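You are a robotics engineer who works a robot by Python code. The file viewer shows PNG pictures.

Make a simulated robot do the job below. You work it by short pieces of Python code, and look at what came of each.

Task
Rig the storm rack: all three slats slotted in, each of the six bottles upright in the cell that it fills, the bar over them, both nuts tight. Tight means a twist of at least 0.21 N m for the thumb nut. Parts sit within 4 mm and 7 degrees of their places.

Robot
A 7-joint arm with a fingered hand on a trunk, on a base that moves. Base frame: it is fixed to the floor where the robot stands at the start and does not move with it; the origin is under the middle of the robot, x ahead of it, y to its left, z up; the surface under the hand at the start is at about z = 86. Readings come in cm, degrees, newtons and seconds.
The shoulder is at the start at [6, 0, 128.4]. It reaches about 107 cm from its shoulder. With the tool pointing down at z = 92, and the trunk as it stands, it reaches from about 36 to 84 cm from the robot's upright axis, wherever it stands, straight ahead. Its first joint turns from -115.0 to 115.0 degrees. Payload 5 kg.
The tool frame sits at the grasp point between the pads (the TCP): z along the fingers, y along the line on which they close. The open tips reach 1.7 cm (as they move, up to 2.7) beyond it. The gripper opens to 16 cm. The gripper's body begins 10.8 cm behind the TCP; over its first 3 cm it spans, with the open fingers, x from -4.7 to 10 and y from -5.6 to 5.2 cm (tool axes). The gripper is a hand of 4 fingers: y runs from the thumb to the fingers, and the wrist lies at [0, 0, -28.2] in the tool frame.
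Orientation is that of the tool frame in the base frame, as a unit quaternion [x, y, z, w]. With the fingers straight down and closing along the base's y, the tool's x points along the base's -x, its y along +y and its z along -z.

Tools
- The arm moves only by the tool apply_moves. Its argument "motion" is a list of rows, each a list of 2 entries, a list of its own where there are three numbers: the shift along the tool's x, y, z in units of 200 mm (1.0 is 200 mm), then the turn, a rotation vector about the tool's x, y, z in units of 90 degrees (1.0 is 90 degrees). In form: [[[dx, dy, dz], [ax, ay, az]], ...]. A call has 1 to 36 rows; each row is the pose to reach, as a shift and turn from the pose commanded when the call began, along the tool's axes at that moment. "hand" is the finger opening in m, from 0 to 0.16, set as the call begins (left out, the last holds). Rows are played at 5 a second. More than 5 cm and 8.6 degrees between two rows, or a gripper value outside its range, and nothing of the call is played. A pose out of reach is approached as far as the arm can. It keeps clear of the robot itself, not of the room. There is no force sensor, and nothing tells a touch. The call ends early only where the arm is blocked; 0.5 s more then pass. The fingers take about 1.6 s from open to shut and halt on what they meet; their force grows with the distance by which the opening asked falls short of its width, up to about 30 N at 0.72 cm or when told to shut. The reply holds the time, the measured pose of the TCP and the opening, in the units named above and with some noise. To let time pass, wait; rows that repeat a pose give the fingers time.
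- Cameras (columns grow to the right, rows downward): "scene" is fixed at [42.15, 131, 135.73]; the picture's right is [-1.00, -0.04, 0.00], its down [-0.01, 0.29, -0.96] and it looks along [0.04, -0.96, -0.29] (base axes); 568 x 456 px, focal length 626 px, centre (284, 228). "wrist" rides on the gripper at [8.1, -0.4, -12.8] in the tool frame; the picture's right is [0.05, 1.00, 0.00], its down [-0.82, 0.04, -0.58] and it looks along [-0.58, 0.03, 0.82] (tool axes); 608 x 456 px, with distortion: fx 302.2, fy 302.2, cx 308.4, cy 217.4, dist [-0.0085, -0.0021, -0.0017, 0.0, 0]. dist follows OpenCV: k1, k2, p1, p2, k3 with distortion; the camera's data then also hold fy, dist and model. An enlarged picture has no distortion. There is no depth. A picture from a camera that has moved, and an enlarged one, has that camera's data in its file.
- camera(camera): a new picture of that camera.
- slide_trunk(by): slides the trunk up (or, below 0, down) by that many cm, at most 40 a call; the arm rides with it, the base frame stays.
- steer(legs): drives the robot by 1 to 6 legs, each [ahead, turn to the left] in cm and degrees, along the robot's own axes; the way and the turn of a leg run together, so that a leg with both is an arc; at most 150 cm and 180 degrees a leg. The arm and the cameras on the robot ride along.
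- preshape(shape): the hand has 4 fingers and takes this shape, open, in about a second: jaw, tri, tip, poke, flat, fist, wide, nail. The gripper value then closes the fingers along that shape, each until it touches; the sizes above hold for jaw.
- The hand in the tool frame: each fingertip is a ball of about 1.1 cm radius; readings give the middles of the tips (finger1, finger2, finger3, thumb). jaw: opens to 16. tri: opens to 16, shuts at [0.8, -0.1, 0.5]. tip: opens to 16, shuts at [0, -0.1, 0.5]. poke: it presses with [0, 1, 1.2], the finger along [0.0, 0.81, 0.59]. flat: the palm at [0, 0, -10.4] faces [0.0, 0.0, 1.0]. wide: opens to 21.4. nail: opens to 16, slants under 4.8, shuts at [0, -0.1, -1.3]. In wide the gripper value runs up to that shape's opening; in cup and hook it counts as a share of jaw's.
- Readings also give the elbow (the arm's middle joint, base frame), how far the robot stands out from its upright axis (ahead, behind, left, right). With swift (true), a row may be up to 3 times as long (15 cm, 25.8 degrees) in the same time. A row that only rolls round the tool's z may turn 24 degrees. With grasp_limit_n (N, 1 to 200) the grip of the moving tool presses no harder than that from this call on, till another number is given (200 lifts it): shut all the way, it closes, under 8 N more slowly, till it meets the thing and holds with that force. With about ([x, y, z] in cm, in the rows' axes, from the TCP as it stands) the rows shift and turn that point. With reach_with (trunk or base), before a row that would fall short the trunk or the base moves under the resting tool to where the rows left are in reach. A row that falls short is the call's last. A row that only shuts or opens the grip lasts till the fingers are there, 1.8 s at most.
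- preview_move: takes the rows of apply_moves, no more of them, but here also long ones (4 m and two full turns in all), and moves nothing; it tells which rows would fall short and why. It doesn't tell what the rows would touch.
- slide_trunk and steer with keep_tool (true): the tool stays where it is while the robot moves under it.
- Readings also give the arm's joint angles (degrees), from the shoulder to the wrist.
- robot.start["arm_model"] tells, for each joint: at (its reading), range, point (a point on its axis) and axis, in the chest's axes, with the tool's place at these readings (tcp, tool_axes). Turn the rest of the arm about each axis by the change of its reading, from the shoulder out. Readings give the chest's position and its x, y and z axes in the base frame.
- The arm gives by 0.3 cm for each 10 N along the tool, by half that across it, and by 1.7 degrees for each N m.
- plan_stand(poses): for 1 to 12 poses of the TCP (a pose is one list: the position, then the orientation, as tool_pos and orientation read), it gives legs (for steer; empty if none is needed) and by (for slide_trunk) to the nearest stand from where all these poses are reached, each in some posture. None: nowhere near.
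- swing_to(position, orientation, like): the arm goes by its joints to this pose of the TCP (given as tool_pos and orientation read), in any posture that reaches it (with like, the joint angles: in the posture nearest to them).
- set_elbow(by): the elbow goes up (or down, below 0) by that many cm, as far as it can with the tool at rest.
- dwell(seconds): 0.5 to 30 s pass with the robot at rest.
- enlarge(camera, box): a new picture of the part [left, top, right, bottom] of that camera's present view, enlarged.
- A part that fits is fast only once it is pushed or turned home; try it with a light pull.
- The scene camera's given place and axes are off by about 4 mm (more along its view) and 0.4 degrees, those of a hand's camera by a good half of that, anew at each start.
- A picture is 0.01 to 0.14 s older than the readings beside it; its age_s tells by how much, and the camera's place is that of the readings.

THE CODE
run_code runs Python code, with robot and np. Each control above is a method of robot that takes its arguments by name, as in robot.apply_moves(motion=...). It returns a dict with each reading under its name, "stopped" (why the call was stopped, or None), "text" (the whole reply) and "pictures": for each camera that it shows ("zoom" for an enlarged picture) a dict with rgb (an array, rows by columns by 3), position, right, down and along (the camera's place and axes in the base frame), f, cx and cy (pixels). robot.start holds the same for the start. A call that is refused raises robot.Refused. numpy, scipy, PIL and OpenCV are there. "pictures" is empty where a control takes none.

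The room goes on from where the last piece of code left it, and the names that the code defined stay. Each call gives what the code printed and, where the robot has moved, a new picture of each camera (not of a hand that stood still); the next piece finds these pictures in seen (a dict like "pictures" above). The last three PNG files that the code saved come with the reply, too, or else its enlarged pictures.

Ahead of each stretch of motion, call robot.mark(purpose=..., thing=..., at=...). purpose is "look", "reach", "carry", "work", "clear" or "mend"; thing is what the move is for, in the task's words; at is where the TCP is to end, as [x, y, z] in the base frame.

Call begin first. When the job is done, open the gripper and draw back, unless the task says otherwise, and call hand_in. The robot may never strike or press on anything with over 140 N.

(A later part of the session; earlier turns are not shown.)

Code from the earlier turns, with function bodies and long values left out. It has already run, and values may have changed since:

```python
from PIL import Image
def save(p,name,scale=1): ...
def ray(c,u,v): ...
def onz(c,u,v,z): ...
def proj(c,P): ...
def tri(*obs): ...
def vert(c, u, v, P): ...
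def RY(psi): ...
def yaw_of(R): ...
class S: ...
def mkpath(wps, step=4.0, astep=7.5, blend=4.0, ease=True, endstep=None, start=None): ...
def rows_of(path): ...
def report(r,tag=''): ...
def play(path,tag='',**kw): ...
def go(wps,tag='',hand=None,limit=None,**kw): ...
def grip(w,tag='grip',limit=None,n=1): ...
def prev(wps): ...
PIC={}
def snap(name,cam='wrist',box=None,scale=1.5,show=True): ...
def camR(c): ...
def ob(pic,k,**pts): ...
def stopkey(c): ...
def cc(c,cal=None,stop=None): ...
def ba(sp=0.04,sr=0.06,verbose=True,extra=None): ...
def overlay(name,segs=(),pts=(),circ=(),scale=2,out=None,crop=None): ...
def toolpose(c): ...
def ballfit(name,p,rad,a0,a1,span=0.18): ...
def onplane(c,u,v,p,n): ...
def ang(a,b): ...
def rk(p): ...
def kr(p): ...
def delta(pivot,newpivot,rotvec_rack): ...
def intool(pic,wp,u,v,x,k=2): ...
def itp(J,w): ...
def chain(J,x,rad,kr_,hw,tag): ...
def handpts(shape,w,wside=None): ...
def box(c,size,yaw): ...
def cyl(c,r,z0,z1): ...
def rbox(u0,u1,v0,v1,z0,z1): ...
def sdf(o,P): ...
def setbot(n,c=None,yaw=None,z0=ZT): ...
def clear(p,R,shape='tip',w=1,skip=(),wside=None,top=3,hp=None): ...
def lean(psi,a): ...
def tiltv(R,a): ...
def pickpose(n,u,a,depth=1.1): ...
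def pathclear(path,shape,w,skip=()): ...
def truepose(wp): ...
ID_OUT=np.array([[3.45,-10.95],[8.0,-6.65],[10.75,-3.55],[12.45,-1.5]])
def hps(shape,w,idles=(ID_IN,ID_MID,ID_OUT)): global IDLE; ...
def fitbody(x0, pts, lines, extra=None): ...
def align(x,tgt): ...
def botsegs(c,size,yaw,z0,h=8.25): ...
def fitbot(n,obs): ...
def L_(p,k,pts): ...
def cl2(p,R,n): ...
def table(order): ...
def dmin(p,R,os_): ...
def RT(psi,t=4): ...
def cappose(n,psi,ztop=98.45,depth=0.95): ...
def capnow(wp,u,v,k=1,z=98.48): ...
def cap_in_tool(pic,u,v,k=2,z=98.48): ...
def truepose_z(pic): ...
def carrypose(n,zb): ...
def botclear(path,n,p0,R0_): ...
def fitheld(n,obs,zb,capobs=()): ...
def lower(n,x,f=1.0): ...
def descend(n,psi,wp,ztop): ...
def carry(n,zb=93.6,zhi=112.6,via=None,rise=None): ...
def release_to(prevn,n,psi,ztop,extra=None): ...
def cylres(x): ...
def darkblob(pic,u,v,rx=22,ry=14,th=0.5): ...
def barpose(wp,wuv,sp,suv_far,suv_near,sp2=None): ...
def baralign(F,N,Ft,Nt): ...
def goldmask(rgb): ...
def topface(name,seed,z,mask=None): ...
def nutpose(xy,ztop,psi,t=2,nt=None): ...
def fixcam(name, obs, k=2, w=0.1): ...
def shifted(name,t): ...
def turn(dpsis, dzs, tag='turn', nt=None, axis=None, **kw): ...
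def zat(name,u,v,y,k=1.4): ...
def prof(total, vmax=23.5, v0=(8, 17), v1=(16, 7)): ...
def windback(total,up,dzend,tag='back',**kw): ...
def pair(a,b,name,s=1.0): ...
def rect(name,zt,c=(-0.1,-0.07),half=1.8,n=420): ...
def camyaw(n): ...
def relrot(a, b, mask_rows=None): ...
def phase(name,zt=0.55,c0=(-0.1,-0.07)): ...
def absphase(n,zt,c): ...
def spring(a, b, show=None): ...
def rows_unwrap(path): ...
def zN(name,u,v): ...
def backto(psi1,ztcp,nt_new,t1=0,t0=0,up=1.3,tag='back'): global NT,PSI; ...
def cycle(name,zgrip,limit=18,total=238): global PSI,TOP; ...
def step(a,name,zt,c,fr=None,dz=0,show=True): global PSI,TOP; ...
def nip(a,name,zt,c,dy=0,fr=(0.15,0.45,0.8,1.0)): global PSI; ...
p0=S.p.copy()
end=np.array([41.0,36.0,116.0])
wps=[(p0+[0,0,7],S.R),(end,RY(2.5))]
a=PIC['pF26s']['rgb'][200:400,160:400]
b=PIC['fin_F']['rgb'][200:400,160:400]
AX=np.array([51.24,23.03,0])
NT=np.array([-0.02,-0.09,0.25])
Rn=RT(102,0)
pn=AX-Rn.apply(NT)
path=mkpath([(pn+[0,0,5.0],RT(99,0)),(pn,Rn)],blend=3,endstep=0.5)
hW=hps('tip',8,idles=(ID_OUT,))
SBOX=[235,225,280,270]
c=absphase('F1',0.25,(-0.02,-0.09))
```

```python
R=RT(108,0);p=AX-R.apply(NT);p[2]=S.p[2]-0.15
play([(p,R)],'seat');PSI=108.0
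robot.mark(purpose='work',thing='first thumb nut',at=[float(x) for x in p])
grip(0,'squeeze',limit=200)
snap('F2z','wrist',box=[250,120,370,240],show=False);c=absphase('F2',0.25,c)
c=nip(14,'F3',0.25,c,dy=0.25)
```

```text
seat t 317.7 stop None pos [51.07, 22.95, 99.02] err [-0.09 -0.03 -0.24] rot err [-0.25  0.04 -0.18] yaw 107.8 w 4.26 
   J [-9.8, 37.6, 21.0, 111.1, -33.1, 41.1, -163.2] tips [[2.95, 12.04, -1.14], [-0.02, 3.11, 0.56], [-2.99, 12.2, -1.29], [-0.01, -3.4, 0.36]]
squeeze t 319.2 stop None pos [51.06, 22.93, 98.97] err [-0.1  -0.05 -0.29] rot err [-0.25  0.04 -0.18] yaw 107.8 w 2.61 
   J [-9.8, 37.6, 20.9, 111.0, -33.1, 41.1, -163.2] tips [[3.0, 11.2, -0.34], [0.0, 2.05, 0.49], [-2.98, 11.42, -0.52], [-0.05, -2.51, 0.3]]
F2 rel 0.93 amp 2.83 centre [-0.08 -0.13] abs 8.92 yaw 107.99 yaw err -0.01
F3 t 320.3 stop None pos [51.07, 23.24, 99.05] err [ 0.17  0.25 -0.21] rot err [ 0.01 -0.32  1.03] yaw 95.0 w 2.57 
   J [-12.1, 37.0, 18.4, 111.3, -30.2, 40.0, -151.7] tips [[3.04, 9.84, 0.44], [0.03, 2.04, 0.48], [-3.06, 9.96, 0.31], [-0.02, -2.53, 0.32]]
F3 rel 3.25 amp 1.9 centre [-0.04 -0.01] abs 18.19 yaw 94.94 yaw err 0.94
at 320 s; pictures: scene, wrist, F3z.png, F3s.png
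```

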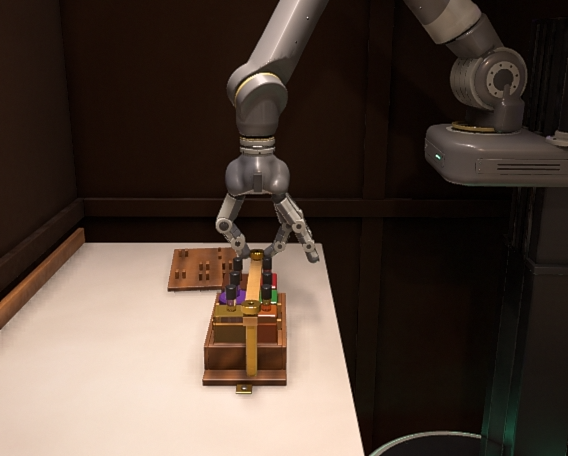

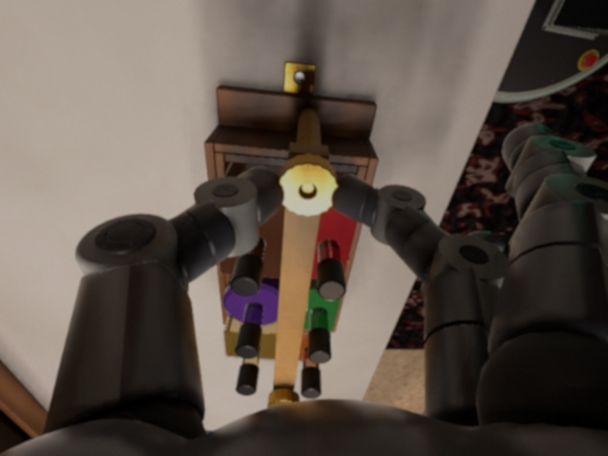

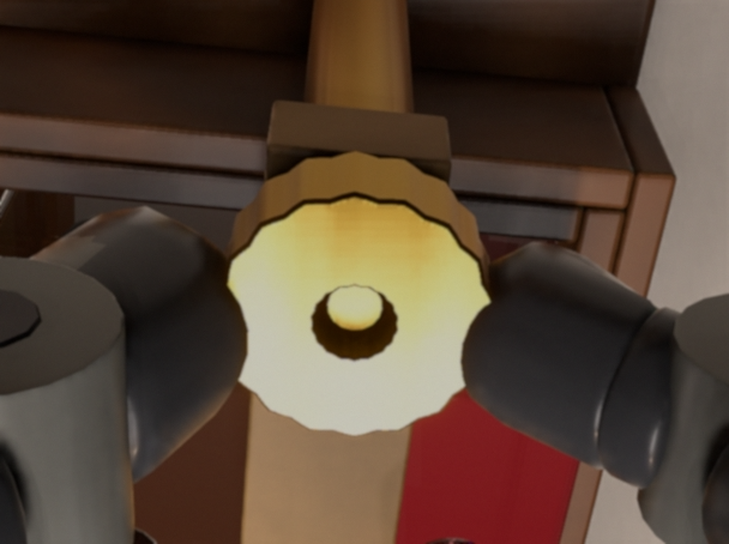

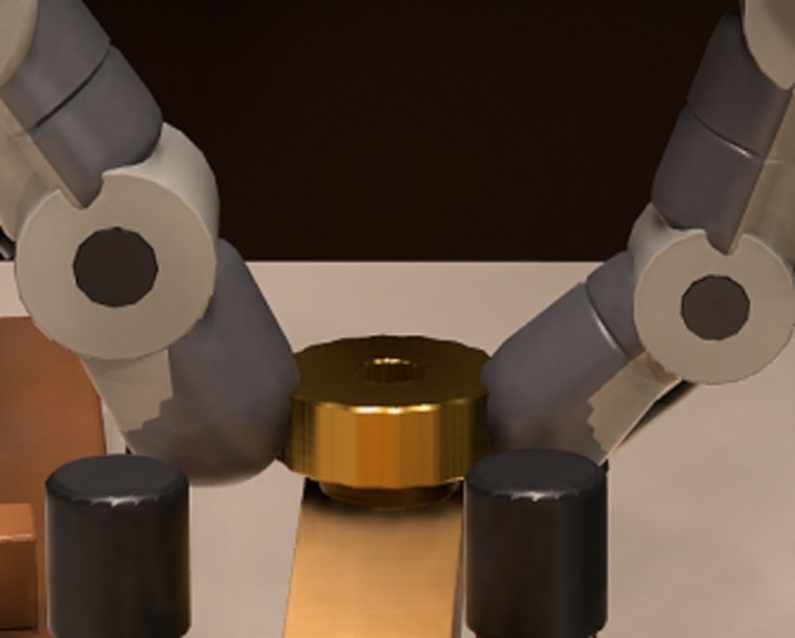

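```python
absphase('F3',0.25,(0.2,-0.18))
end=np.array([42.0,24.0,114.0])
robot.mark(purpose='clear',thing='first thumb nut',at=[float(x) for x in end])
grip(4.4,'open')
snap('F4z','wrist',box=[250,120,370,240],show=False);absphase('F4',0.25,(-0.05,-0.33))
p0=S.p.copy()
path=mkpath([(p0+[0,0,7],S.R),(end,RY(80))],blend=3)
play(path,'drawback',hand=16)
snap('fin2_s','scene',box=[190,230,310,405],scale=1.5)
snap('fin2_w','wrist',scale=1.6)
snap('fin2_F','scene',box=[235,225,280,270],scale=1.2)
```

```text
F3 rel 13.03 amp 2.69 centre [ 0.22 -0.19] abs 7.97 yaw 94.94 yaw err 0.94
open t 321.8 stop None pos [50.8, 23.01, 99.03] err [-0.1   0.02 -0.23] rot err [-0.17  0.16 -0.03] yaw 94.0 w 4.51 
   J [-11.8, 37.0, 18.4, 111.3, -29.8, 40.6, -151.7] tips [[3.01, 11.99, -1.02], [0.03, 3.21, 0.59], [-3.05, 12.18, -1.19], [0.01, -3.53, 0.34]]
F4 rel 14.4 amp 2.69 centre [-0.04 -0.41] abs 8.57 yaw 94.17 yaw err 0.17
drawback t 323.5 stop None pos [41.89, 24.15, 113.79] err [-0.11  0.15 -0.21] rot err [ 0.24 -0.1   0.18] yaw 80.2 w 15.99 
   J [-11.0, 12.6, 24.9, 121.5, -21.6, 54.9, -144.5] tips [[2.88, 12.51, -1.45], [-0.02, 9.11, 0.59], [-3.05, 11.5, -0.7], [0.0, -9.3, 0.38]]
at 323 s; pictures: scene, wrist, fin2_s.png, fin2_w.png, fin2_F.png
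```

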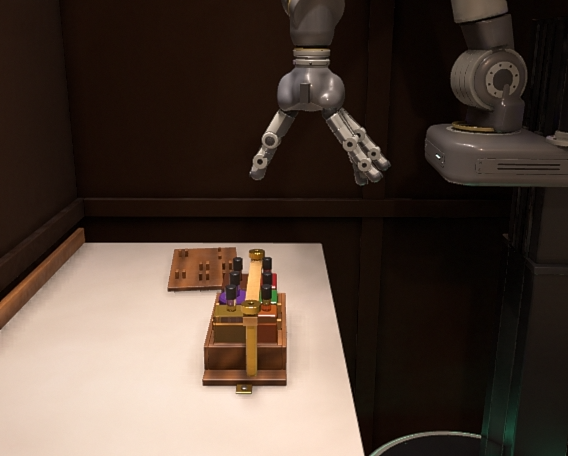

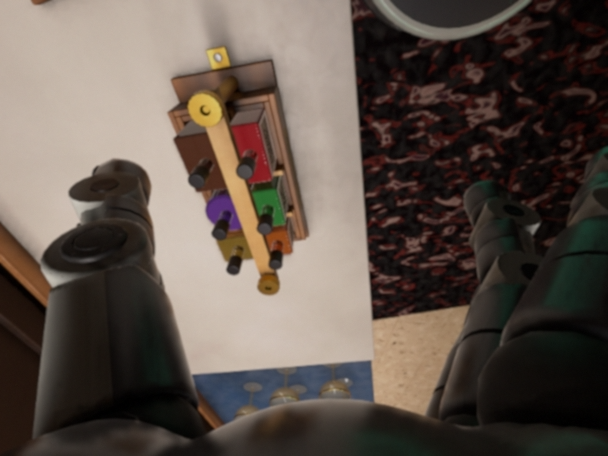

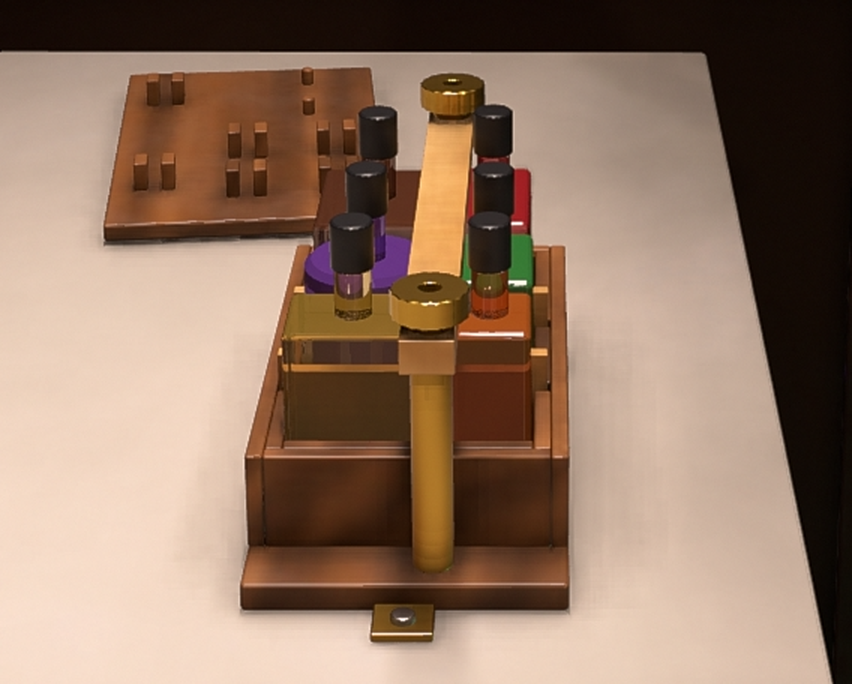

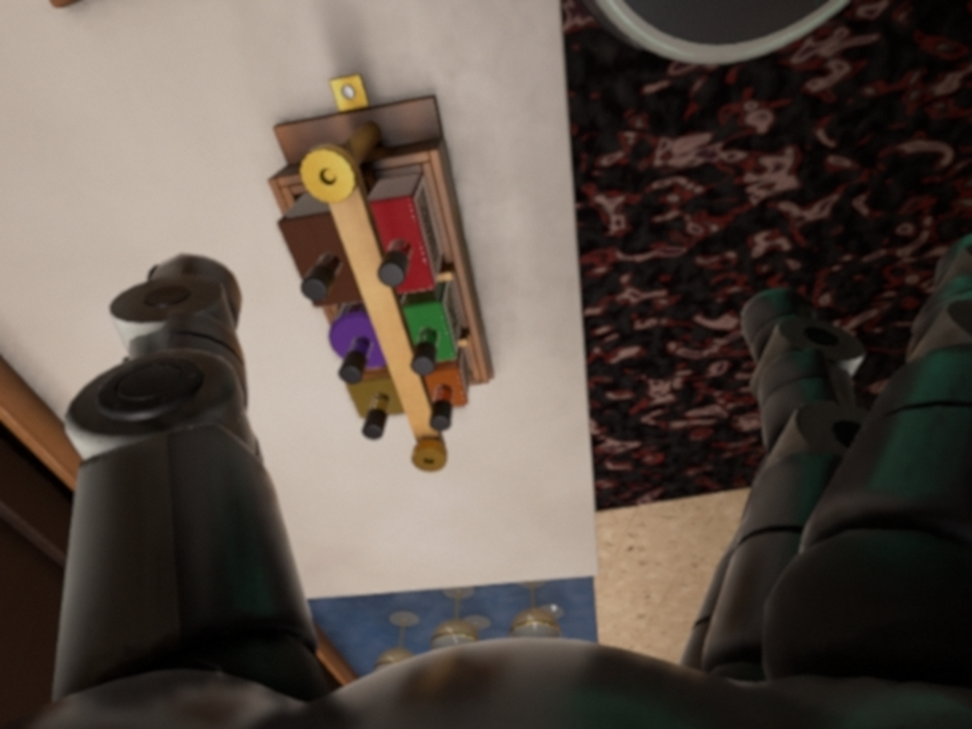

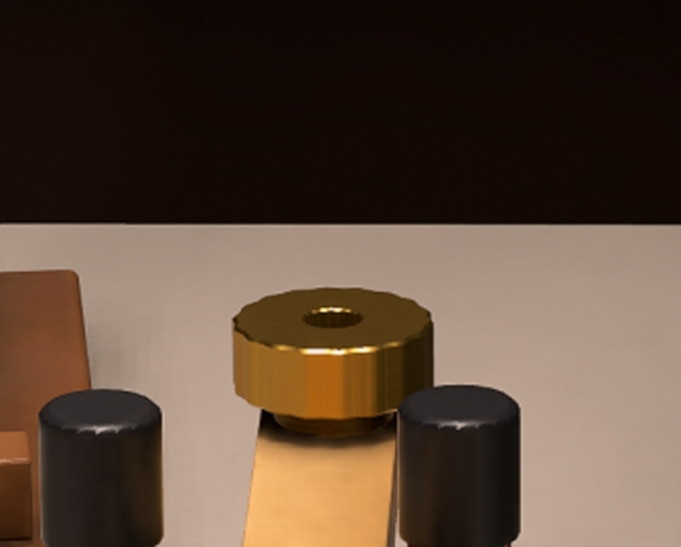

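Request:
hand_in()

```text
Handed in.
```

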